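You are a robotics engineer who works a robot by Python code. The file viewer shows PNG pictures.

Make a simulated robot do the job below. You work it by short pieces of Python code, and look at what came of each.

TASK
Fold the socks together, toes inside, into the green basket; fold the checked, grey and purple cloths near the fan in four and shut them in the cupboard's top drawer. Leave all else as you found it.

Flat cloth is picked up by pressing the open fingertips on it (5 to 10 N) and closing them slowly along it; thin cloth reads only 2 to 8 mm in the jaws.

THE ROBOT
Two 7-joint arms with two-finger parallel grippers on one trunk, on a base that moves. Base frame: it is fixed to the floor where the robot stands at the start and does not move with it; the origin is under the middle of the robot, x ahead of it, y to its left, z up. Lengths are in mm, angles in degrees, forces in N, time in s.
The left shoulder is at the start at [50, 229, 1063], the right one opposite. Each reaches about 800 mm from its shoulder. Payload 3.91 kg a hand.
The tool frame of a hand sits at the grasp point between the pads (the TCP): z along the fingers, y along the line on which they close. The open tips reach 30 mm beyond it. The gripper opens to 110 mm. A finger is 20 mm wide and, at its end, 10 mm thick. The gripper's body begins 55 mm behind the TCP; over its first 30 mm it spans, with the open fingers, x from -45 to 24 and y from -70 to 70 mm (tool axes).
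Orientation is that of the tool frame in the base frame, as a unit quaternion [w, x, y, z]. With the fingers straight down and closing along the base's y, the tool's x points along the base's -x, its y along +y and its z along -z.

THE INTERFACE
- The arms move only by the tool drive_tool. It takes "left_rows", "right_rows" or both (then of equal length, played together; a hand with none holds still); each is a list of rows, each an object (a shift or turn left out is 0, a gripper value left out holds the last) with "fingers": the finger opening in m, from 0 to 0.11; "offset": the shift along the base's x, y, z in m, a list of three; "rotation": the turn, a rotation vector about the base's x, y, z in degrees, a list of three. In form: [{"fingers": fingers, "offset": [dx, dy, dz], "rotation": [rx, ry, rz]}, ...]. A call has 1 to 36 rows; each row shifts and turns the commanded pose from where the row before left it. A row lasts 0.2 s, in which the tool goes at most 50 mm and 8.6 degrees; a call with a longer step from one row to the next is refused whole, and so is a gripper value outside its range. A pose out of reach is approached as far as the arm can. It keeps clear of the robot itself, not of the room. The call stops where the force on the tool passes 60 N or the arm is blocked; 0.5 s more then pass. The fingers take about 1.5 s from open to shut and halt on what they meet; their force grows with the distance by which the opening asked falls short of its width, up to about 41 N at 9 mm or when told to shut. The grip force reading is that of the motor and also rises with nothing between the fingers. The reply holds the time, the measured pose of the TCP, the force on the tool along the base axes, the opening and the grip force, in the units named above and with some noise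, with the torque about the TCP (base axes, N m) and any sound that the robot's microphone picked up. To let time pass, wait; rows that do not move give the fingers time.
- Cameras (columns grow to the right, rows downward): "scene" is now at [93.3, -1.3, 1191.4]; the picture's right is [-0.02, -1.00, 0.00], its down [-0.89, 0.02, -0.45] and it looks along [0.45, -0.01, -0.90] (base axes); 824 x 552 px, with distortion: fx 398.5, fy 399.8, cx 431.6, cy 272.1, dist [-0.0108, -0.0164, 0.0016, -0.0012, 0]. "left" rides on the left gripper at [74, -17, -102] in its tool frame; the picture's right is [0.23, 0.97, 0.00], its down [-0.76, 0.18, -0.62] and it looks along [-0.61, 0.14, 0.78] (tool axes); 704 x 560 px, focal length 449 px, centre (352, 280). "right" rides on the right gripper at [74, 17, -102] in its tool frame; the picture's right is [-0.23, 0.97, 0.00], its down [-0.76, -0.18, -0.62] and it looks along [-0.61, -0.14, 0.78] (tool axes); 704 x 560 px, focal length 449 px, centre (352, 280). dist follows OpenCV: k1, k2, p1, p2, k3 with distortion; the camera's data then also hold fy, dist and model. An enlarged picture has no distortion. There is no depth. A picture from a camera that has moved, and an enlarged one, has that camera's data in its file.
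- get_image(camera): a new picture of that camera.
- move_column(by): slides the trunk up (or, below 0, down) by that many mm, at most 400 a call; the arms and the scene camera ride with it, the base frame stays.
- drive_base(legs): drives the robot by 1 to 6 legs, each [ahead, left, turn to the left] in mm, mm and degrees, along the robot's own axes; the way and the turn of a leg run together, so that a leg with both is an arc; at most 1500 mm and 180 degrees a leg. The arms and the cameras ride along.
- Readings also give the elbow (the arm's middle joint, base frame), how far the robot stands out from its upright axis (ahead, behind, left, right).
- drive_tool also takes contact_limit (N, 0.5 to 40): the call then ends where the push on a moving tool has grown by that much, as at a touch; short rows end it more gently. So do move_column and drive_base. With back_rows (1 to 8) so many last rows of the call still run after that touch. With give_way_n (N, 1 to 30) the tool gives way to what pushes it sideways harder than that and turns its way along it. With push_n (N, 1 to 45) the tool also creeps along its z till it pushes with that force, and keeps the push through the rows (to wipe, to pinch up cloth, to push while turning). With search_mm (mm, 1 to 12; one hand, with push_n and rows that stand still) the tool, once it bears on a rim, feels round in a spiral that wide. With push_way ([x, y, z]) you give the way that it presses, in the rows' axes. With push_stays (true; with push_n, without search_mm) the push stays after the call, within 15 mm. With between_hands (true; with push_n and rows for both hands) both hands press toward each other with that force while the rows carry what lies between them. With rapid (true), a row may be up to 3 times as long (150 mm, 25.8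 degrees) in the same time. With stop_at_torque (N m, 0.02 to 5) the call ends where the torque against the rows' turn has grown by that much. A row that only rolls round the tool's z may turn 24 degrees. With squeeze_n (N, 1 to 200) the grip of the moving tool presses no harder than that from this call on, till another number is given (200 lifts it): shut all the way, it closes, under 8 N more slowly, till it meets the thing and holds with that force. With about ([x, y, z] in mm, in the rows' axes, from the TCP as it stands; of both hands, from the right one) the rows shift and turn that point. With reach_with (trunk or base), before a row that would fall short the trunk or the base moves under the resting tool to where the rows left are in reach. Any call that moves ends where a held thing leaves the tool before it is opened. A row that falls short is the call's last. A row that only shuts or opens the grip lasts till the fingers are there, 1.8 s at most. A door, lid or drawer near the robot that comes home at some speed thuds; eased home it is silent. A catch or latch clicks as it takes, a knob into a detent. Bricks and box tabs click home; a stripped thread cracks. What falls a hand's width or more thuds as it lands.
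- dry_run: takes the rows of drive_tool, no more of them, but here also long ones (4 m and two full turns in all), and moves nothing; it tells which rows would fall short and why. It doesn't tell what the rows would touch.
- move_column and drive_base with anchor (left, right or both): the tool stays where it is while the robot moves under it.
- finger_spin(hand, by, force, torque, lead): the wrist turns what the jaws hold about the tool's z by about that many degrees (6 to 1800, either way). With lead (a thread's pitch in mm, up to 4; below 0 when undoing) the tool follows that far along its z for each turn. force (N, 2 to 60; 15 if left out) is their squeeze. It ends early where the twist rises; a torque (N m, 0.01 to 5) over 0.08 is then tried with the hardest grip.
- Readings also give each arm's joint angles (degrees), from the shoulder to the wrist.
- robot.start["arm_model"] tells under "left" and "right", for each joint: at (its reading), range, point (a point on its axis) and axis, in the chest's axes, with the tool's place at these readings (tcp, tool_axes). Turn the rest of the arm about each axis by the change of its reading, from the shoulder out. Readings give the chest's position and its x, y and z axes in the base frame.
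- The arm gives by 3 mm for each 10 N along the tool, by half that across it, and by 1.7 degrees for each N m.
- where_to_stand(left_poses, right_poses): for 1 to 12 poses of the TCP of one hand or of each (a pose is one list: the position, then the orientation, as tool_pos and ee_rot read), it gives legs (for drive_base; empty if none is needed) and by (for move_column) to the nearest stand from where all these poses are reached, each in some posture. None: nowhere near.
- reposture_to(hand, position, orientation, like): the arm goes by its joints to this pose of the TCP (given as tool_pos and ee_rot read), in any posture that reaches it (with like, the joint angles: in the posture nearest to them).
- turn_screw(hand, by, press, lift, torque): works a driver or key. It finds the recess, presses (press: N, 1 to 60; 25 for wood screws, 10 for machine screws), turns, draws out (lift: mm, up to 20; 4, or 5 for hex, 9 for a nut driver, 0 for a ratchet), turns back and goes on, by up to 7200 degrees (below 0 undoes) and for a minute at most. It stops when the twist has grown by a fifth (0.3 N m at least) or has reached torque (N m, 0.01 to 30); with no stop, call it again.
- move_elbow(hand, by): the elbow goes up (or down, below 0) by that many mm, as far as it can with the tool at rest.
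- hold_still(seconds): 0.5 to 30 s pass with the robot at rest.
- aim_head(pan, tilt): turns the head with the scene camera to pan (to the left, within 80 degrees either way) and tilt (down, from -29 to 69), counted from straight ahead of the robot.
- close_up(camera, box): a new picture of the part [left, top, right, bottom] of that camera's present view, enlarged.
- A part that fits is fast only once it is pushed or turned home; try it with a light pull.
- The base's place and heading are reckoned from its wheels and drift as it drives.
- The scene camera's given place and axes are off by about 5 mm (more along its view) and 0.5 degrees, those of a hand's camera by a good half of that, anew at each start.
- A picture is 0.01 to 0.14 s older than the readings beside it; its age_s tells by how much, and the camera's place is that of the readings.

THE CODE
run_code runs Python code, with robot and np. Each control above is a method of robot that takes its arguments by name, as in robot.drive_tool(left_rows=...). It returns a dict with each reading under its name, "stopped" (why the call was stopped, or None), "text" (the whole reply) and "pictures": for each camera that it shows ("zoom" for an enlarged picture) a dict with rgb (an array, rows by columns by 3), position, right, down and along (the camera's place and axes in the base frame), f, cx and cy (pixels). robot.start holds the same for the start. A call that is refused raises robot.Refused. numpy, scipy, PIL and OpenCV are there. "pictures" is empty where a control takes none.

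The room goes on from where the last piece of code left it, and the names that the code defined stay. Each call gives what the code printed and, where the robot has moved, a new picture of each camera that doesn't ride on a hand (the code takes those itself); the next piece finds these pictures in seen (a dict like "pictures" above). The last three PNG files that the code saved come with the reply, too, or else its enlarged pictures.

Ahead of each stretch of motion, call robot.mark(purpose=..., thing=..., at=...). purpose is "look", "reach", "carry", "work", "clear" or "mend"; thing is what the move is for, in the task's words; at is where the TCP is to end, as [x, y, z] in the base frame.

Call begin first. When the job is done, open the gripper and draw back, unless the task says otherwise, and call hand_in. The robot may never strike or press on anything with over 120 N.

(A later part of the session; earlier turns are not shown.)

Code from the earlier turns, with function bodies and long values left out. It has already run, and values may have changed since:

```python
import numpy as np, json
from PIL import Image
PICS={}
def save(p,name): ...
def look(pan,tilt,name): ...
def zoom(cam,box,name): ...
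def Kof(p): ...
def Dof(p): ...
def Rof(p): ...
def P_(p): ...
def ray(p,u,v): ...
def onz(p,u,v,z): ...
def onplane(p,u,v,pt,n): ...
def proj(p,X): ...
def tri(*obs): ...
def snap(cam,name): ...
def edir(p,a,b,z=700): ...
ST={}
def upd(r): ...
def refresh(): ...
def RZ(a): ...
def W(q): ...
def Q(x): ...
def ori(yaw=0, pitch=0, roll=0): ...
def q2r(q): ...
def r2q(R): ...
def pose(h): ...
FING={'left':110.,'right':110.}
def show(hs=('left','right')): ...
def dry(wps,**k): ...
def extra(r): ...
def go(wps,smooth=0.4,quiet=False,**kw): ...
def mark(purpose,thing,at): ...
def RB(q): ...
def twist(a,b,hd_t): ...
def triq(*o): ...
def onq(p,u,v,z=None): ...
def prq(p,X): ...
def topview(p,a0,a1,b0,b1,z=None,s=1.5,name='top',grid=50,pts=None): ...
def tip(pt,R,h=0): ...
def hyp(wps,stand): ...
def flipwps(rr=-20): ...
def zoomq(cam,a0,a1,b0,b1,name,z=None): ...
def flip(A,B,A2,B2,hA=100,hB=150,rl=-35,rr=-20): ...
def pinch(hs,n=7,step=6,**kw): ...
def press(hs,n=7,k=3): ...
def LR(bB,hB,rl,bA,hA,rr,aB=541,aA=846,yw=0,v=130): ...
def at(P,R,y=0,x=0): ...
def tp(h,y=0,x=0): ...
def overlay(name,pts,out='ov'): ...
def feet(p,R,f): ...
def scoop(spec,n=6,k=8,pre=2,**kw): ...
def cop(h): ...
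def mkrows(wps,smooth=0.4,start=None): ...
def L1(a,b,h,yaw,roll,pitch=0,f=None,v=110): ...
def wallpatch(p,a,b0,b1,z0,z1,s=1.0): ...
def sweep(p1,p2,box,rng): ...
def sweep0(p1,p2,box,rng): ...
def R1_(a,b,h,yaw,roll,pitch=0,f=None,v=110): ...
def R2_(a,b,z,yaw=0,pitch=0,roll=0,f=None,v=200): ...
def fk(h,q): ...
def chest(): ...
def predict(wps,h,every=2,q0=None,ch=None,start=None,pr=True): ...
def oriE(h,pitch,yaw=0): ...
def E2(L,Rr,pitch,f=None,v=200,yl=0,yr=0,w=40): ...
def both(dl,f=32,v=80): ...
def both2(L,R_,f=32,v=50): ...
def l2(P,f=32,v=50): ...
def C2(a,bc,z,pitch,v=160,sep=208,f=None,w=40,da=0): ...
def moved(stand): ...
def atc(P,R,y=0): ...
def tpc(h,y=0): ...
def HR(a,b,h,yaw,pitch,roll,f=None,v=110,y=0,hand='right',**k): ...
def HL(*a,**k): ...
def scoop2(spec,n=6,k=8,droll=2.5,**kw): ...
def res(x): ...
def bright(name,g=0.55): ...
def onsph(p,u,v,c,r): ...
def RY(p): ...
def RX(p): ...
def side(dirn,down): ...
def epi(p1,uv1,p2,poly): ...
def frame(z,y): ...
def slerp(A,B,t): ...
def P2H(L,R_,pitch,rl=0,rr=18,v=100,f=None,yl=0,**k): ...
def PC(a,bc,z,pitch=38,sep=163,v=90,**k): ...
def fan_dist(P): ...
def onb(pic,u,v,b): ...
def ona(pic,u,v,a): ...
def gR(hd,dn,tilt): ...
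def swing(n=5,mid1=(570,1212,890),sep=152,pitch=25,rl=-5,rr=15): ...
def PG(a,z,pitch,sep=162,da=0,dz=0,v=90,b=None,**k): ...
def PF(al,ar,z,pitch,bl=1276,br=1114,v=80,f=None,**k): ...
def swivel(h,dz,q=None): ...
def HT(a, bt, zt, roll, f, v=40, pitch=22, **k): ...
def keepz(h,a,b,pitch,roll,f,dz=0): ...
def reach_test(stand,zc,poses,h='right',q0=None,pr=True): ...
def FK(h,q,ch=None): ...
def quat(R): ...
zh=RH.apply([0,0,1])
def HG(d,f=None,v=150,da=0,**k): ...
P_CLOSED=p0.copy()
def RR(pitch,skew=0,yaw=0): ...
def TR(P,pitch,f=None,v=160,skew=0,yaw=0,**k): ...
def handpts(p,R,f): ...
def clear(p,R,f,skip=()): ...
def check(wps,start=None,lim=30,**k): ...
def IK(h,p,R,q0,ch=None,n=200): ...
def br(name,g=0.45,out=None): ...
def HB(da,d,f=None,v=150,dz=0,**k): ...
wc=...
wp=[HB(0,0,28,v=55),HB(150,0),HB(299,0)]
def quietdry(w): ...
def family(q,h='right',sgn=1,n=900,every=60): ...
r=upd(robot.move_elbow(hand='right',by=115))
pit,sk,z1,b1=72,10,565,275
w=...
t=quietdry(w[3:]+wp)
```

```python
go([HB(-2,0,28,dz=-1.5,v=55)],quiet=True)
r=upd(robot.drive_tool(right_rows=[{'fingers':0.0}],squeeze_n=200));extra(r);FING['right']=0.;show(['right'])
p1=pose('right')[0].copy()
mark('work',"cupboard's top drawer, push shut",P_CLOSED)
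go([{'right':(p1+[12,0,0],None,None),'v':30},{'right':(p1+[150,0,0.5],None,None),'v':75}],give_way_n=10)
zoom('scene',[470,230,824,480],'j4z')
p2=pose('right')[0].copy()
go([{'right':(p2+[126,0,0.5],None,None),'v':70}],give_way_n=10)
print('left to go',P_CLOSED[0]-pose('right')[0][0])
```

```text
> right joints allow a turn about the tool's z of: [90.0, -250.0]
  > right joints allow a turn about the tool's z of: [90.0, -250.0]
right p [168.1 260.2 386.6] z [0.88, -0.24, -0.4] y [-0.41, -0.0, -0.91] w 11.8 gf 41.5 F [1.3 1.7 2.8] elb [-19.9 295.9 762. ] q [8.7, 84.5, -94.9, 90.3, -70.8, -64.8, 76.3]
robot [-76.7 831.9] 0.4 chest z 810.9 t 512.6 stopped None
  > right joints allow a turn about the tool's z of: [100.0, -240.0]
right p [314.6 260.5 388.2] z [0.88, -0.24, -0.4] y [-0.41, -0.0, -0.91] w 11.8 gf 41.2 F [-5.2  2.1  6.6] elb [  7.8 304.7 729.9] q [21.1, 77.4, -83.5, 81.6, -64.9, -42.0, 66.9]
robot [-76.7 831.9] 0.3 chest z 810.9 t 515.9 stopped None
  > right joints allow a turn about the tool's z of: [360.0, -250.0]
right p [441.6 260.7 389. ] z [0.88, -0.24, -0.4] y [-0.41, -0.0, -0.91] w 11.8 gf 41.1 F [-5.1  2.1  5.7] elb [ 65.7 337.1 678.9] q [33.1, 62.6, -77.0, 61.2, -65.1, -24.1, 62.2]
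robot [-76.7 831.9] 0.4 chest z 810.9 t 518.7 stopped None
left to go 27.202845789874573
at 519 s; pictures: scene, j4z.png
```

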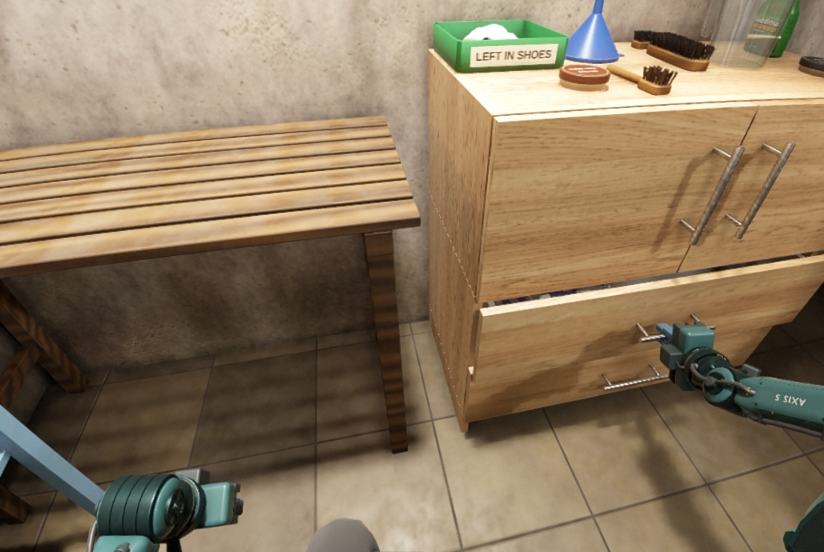

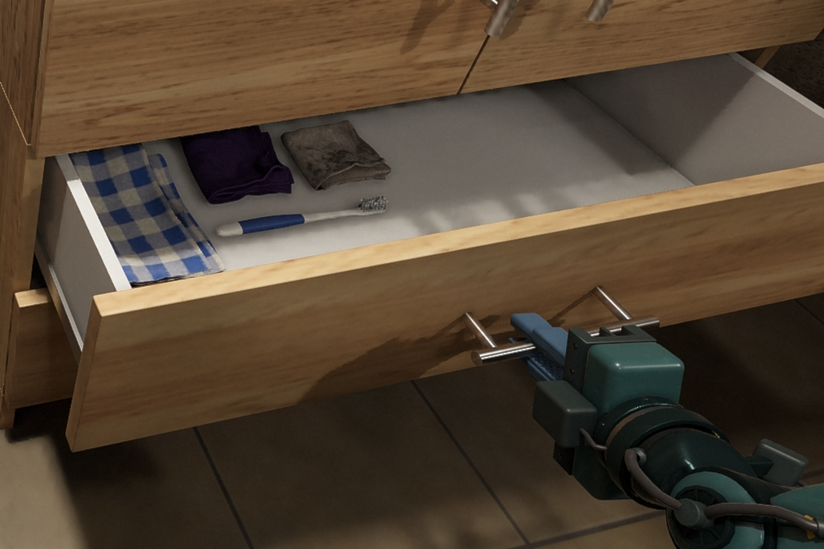

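```python
p2=pose('right')[0].copy()
r=go([{'right':(p2+[20,0,0],None,None),'v':25},{'right':(p2+[38,0,0],None,None),'v':12}],contact_limit=12)
print('beyond first position',pose('right')[0][0]-P_CLOSED[0]);print([l for l in r['text'].split('\n') if 'sound' in l or 'stop' in l])
zoom('scene',[440,260,560,440],'j5z');zoom('scene',[640,230,824,420],'j5z2')
```

```text
> right joints allow a turn about the tool's z of: [360.0, -260.0]
  > heard: click
  > stopped in row 6 (right hand): the force on the tool changed by as much as was asked; the commanded pose now lies on the row's line, as far along as the tool got
  !! right off by 13.3 mm 0.2 deg
right p [466.3 260.8 388.8] z [0.89, -0.24, -0.4] y [-0.41, 0.0, -0.91] w 11.8 gf 40.9 F [ 6.7 -0.9  0.5] elb [ 81.5 348.6 669. ] q [35.6, 58.7, -76.1, 55.2, -68.0, -21.0, 63.9]
robot [-76.7 831.9] 0.4 chest z 810.9 t 520.5 stopped stopped in row 6 (right hand): the force on the tool changed by as much as was asked; the commanded pose now lies on the row's line, as far along as the tool got
beyond first position -2.511842935955258
["stopped in row 6 (right hand): the force on the tool changed by as much as was asked; the commanded pose now lies on the row's line, as far along as the tool got"]
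at 520 s; pictures: scene, j5z.png, j5z2.png
```

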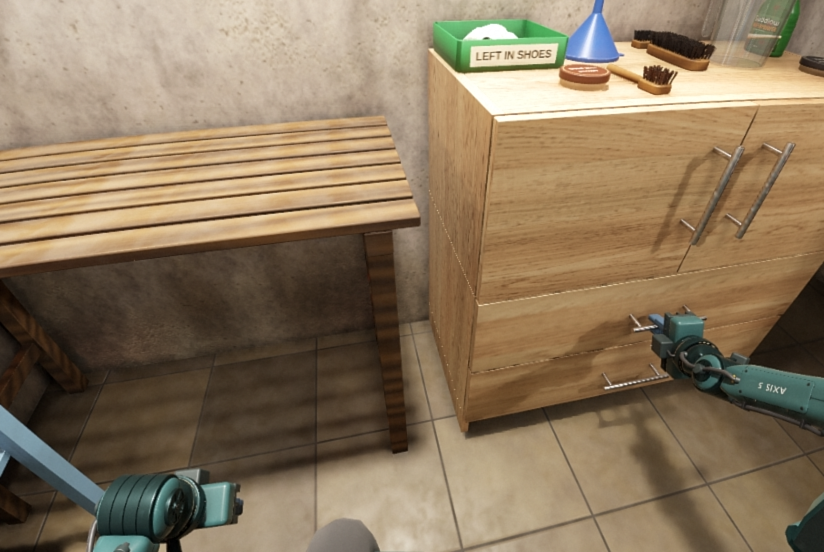

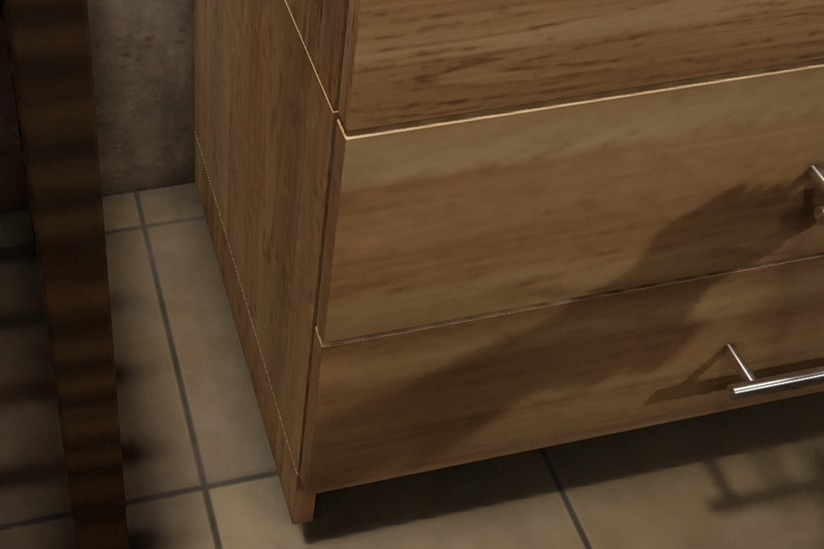

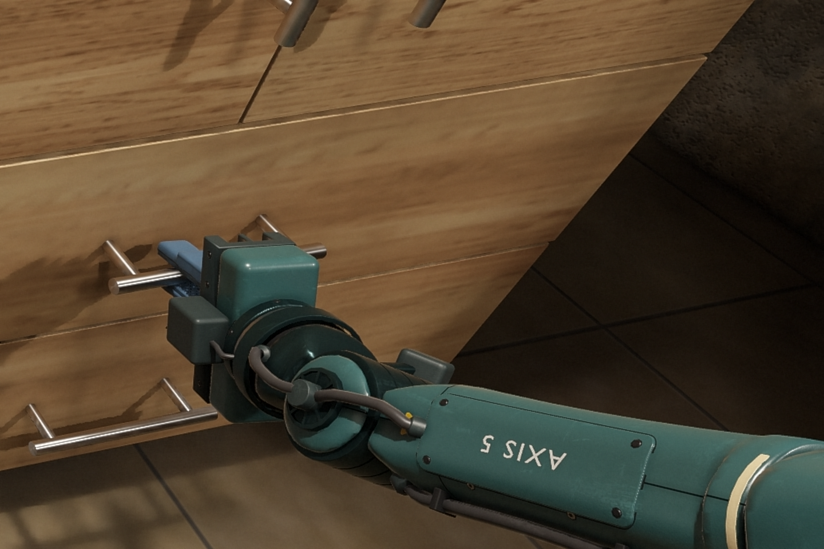

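```python
p2=pose('right')[0].copy()
r=go([{'right':(p2+[6,0,0],None,None),'v':8}],contact_limit=15,smooth=0.2)
print('beyond first position',pose('right')[0][0]-P_CLOSED[0])
p3=pose('right')[0].copy()
mark('clear',"cupboard's top drawer, let go",[300,330,480])
r=upd(robot.drive_tool(right_rows=[{'fingers':0.030}]));FING['right']=30.
w=[{'right':(p3-zh*50,None,34),'v':90},{'right':(np.array([300,335,470.]),RR(55,-8),60),'v':170}]
dry(w);check(w);go(w)
zoom('scene',[440,260,560,440],'j6z');zoom('scene',[600,230,824,420],'j6z2')
```

```text
> right joints allow a turn about the tool's z of: [360.0, -260.0]
  !! right off by 5.0 mm 0.0 deg
right p [467.3 261.  388.9] z [0.89, -0.24, -0.4] y [-0.41, 0.0, -0.91] w 11.8 gf 40.7 F [-7.   4.7  7. ] elb [ 82.3 349.7 667.9] q [35.7, 58.3, -76.0, 54.6, -68.7, -20.7, 64.5]
robot [-76.9 831.9] 0.3 chest z 810.9 t 521.7 stopped None
beyond first position -1.5322676863559082
dry 10 rows: every row is in reach
{'front': (-9, 1), 'floor': (27, 0), 'brush': (9, 0), 'arm-front': (-40, 4)}
  > right joints allow a turn about the tool's z of: [130.0, -210.0]
right p [303.4 334.5 468.6] z [0.81, -0.14, -0.57] y [-0.57, 0.0, -0.82] w 58.8 gf 0.2 F [0.4 0.1 0.3] elb [-23.2 292.4 814. ] q [26.4, 93.9, -80.2, 110.9, -37.3, -31.4, 36.6]
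robot [-76.7 831.9] 0.4 chest z 810.9 t 525.6 stopped None
at 526 s; pictures: scene, j6z.png, j6z2.png
```

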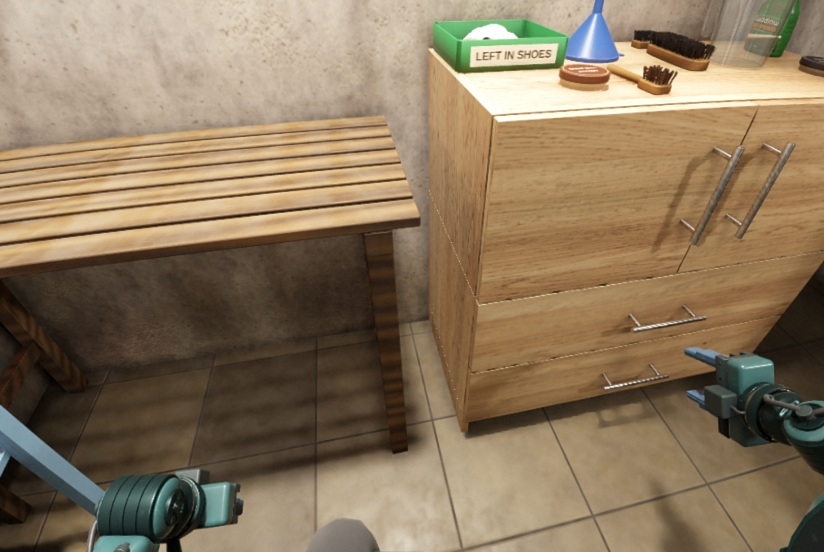

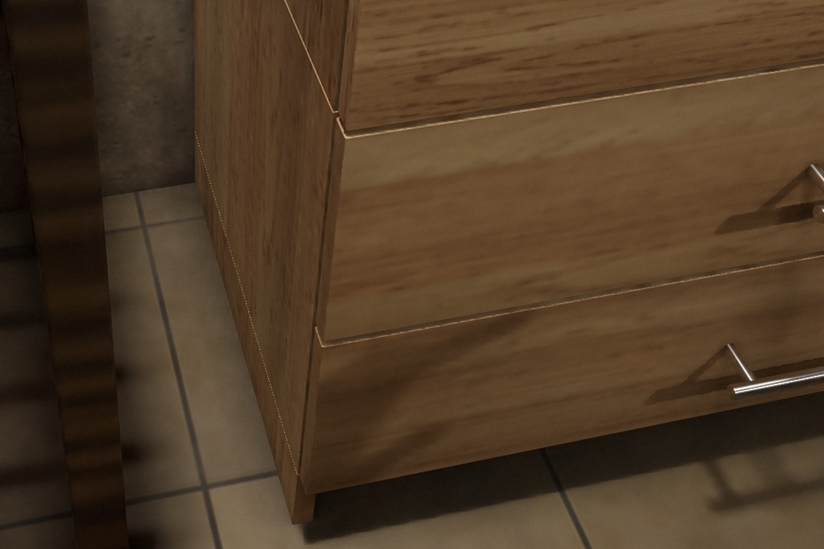

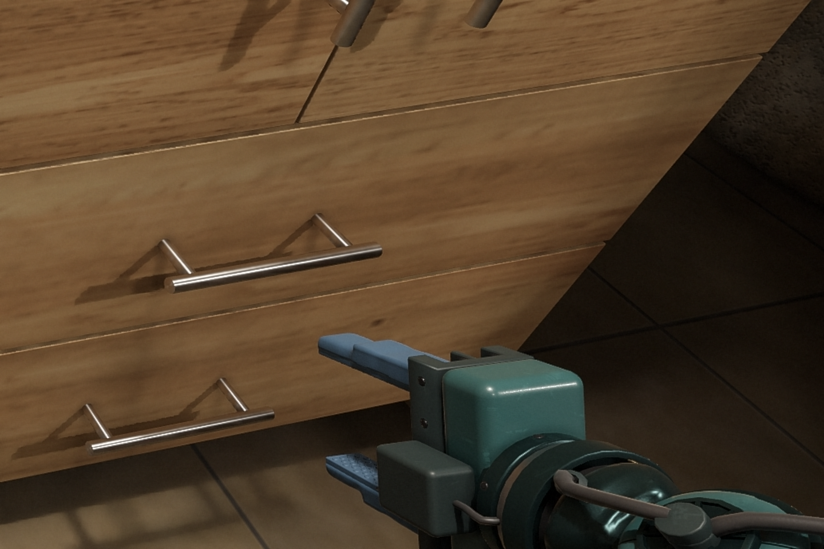

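```python
zoom('scene',[420,0,700,130],'k1z')
Image.fromarray(PICS['f0']['rgb']).crop((170,0,600,170)).resize((1290,510),Image.BICUBIC).save('crop.png')
Image.fromarray(PICS['c0']['rgb']).crop((630,130,824,260)).resize((970,650),Image.BICUBIC).save('crop2.png');show()
```

```text
left p [ 311.4 1080.1  352.7] z [0.33, 0.03, -0.94] y [0.04, 1.0, 0.04] w 49.0 gf 0.1 F [ 0.1  0.3 -0.3] elb [ -48.4 1116.1  505.8] q [-7.9, 10.6, -5.6, 107.8, 5.4, -79.9, 5.9]
right p [303.4 334.5 468.6] z [0.81, -0.14, -0.57] y [-0.57, 0.0, -0.82] w 58.8 gf 0.2 F [0.4 0.1 0.3] elb [-23.2 292.4 814. ] q [26.4, 93.9, -80.2, 110.9, -37.3, -31.4, 36.6]
robot [-76.7 831.9] 0.4 chest z 810.9 t 525.6 stopped None
at 526 s; pictures: k1z.png, crop.png, crop2.png
```

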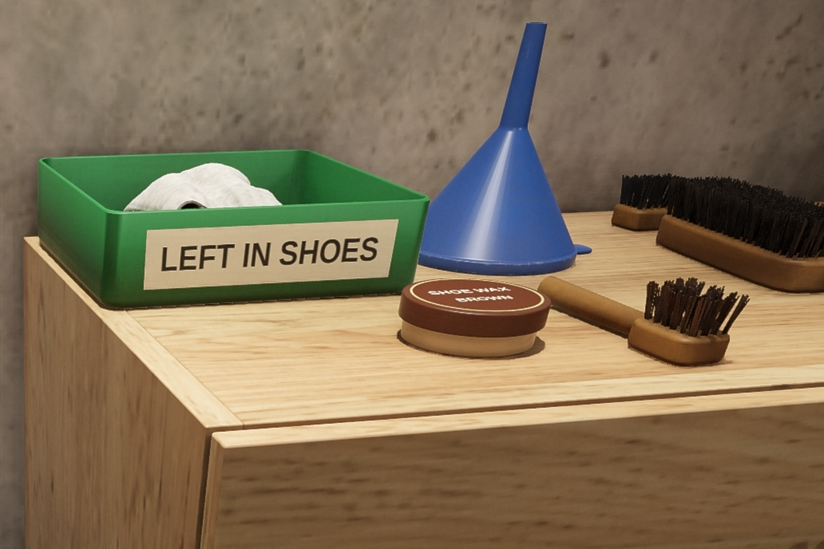

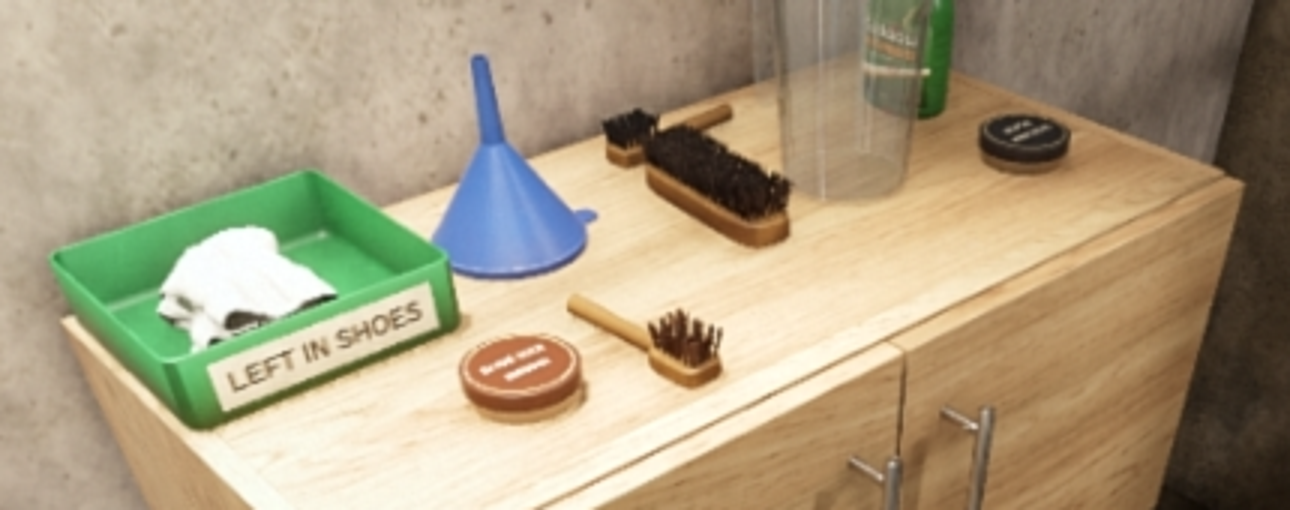

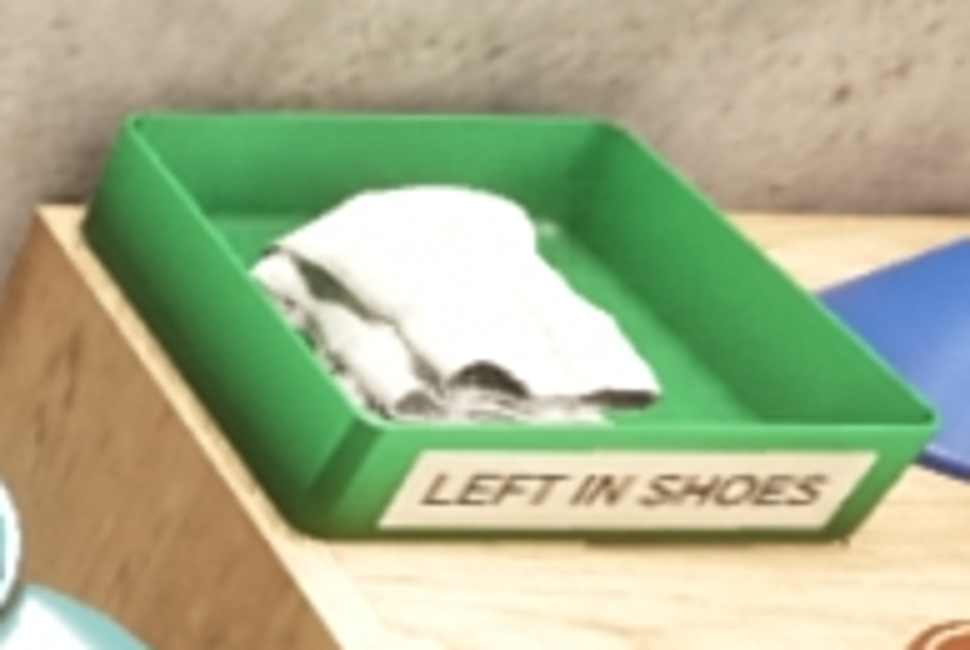

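Request:
hand_in()

```text
Handed in.
```

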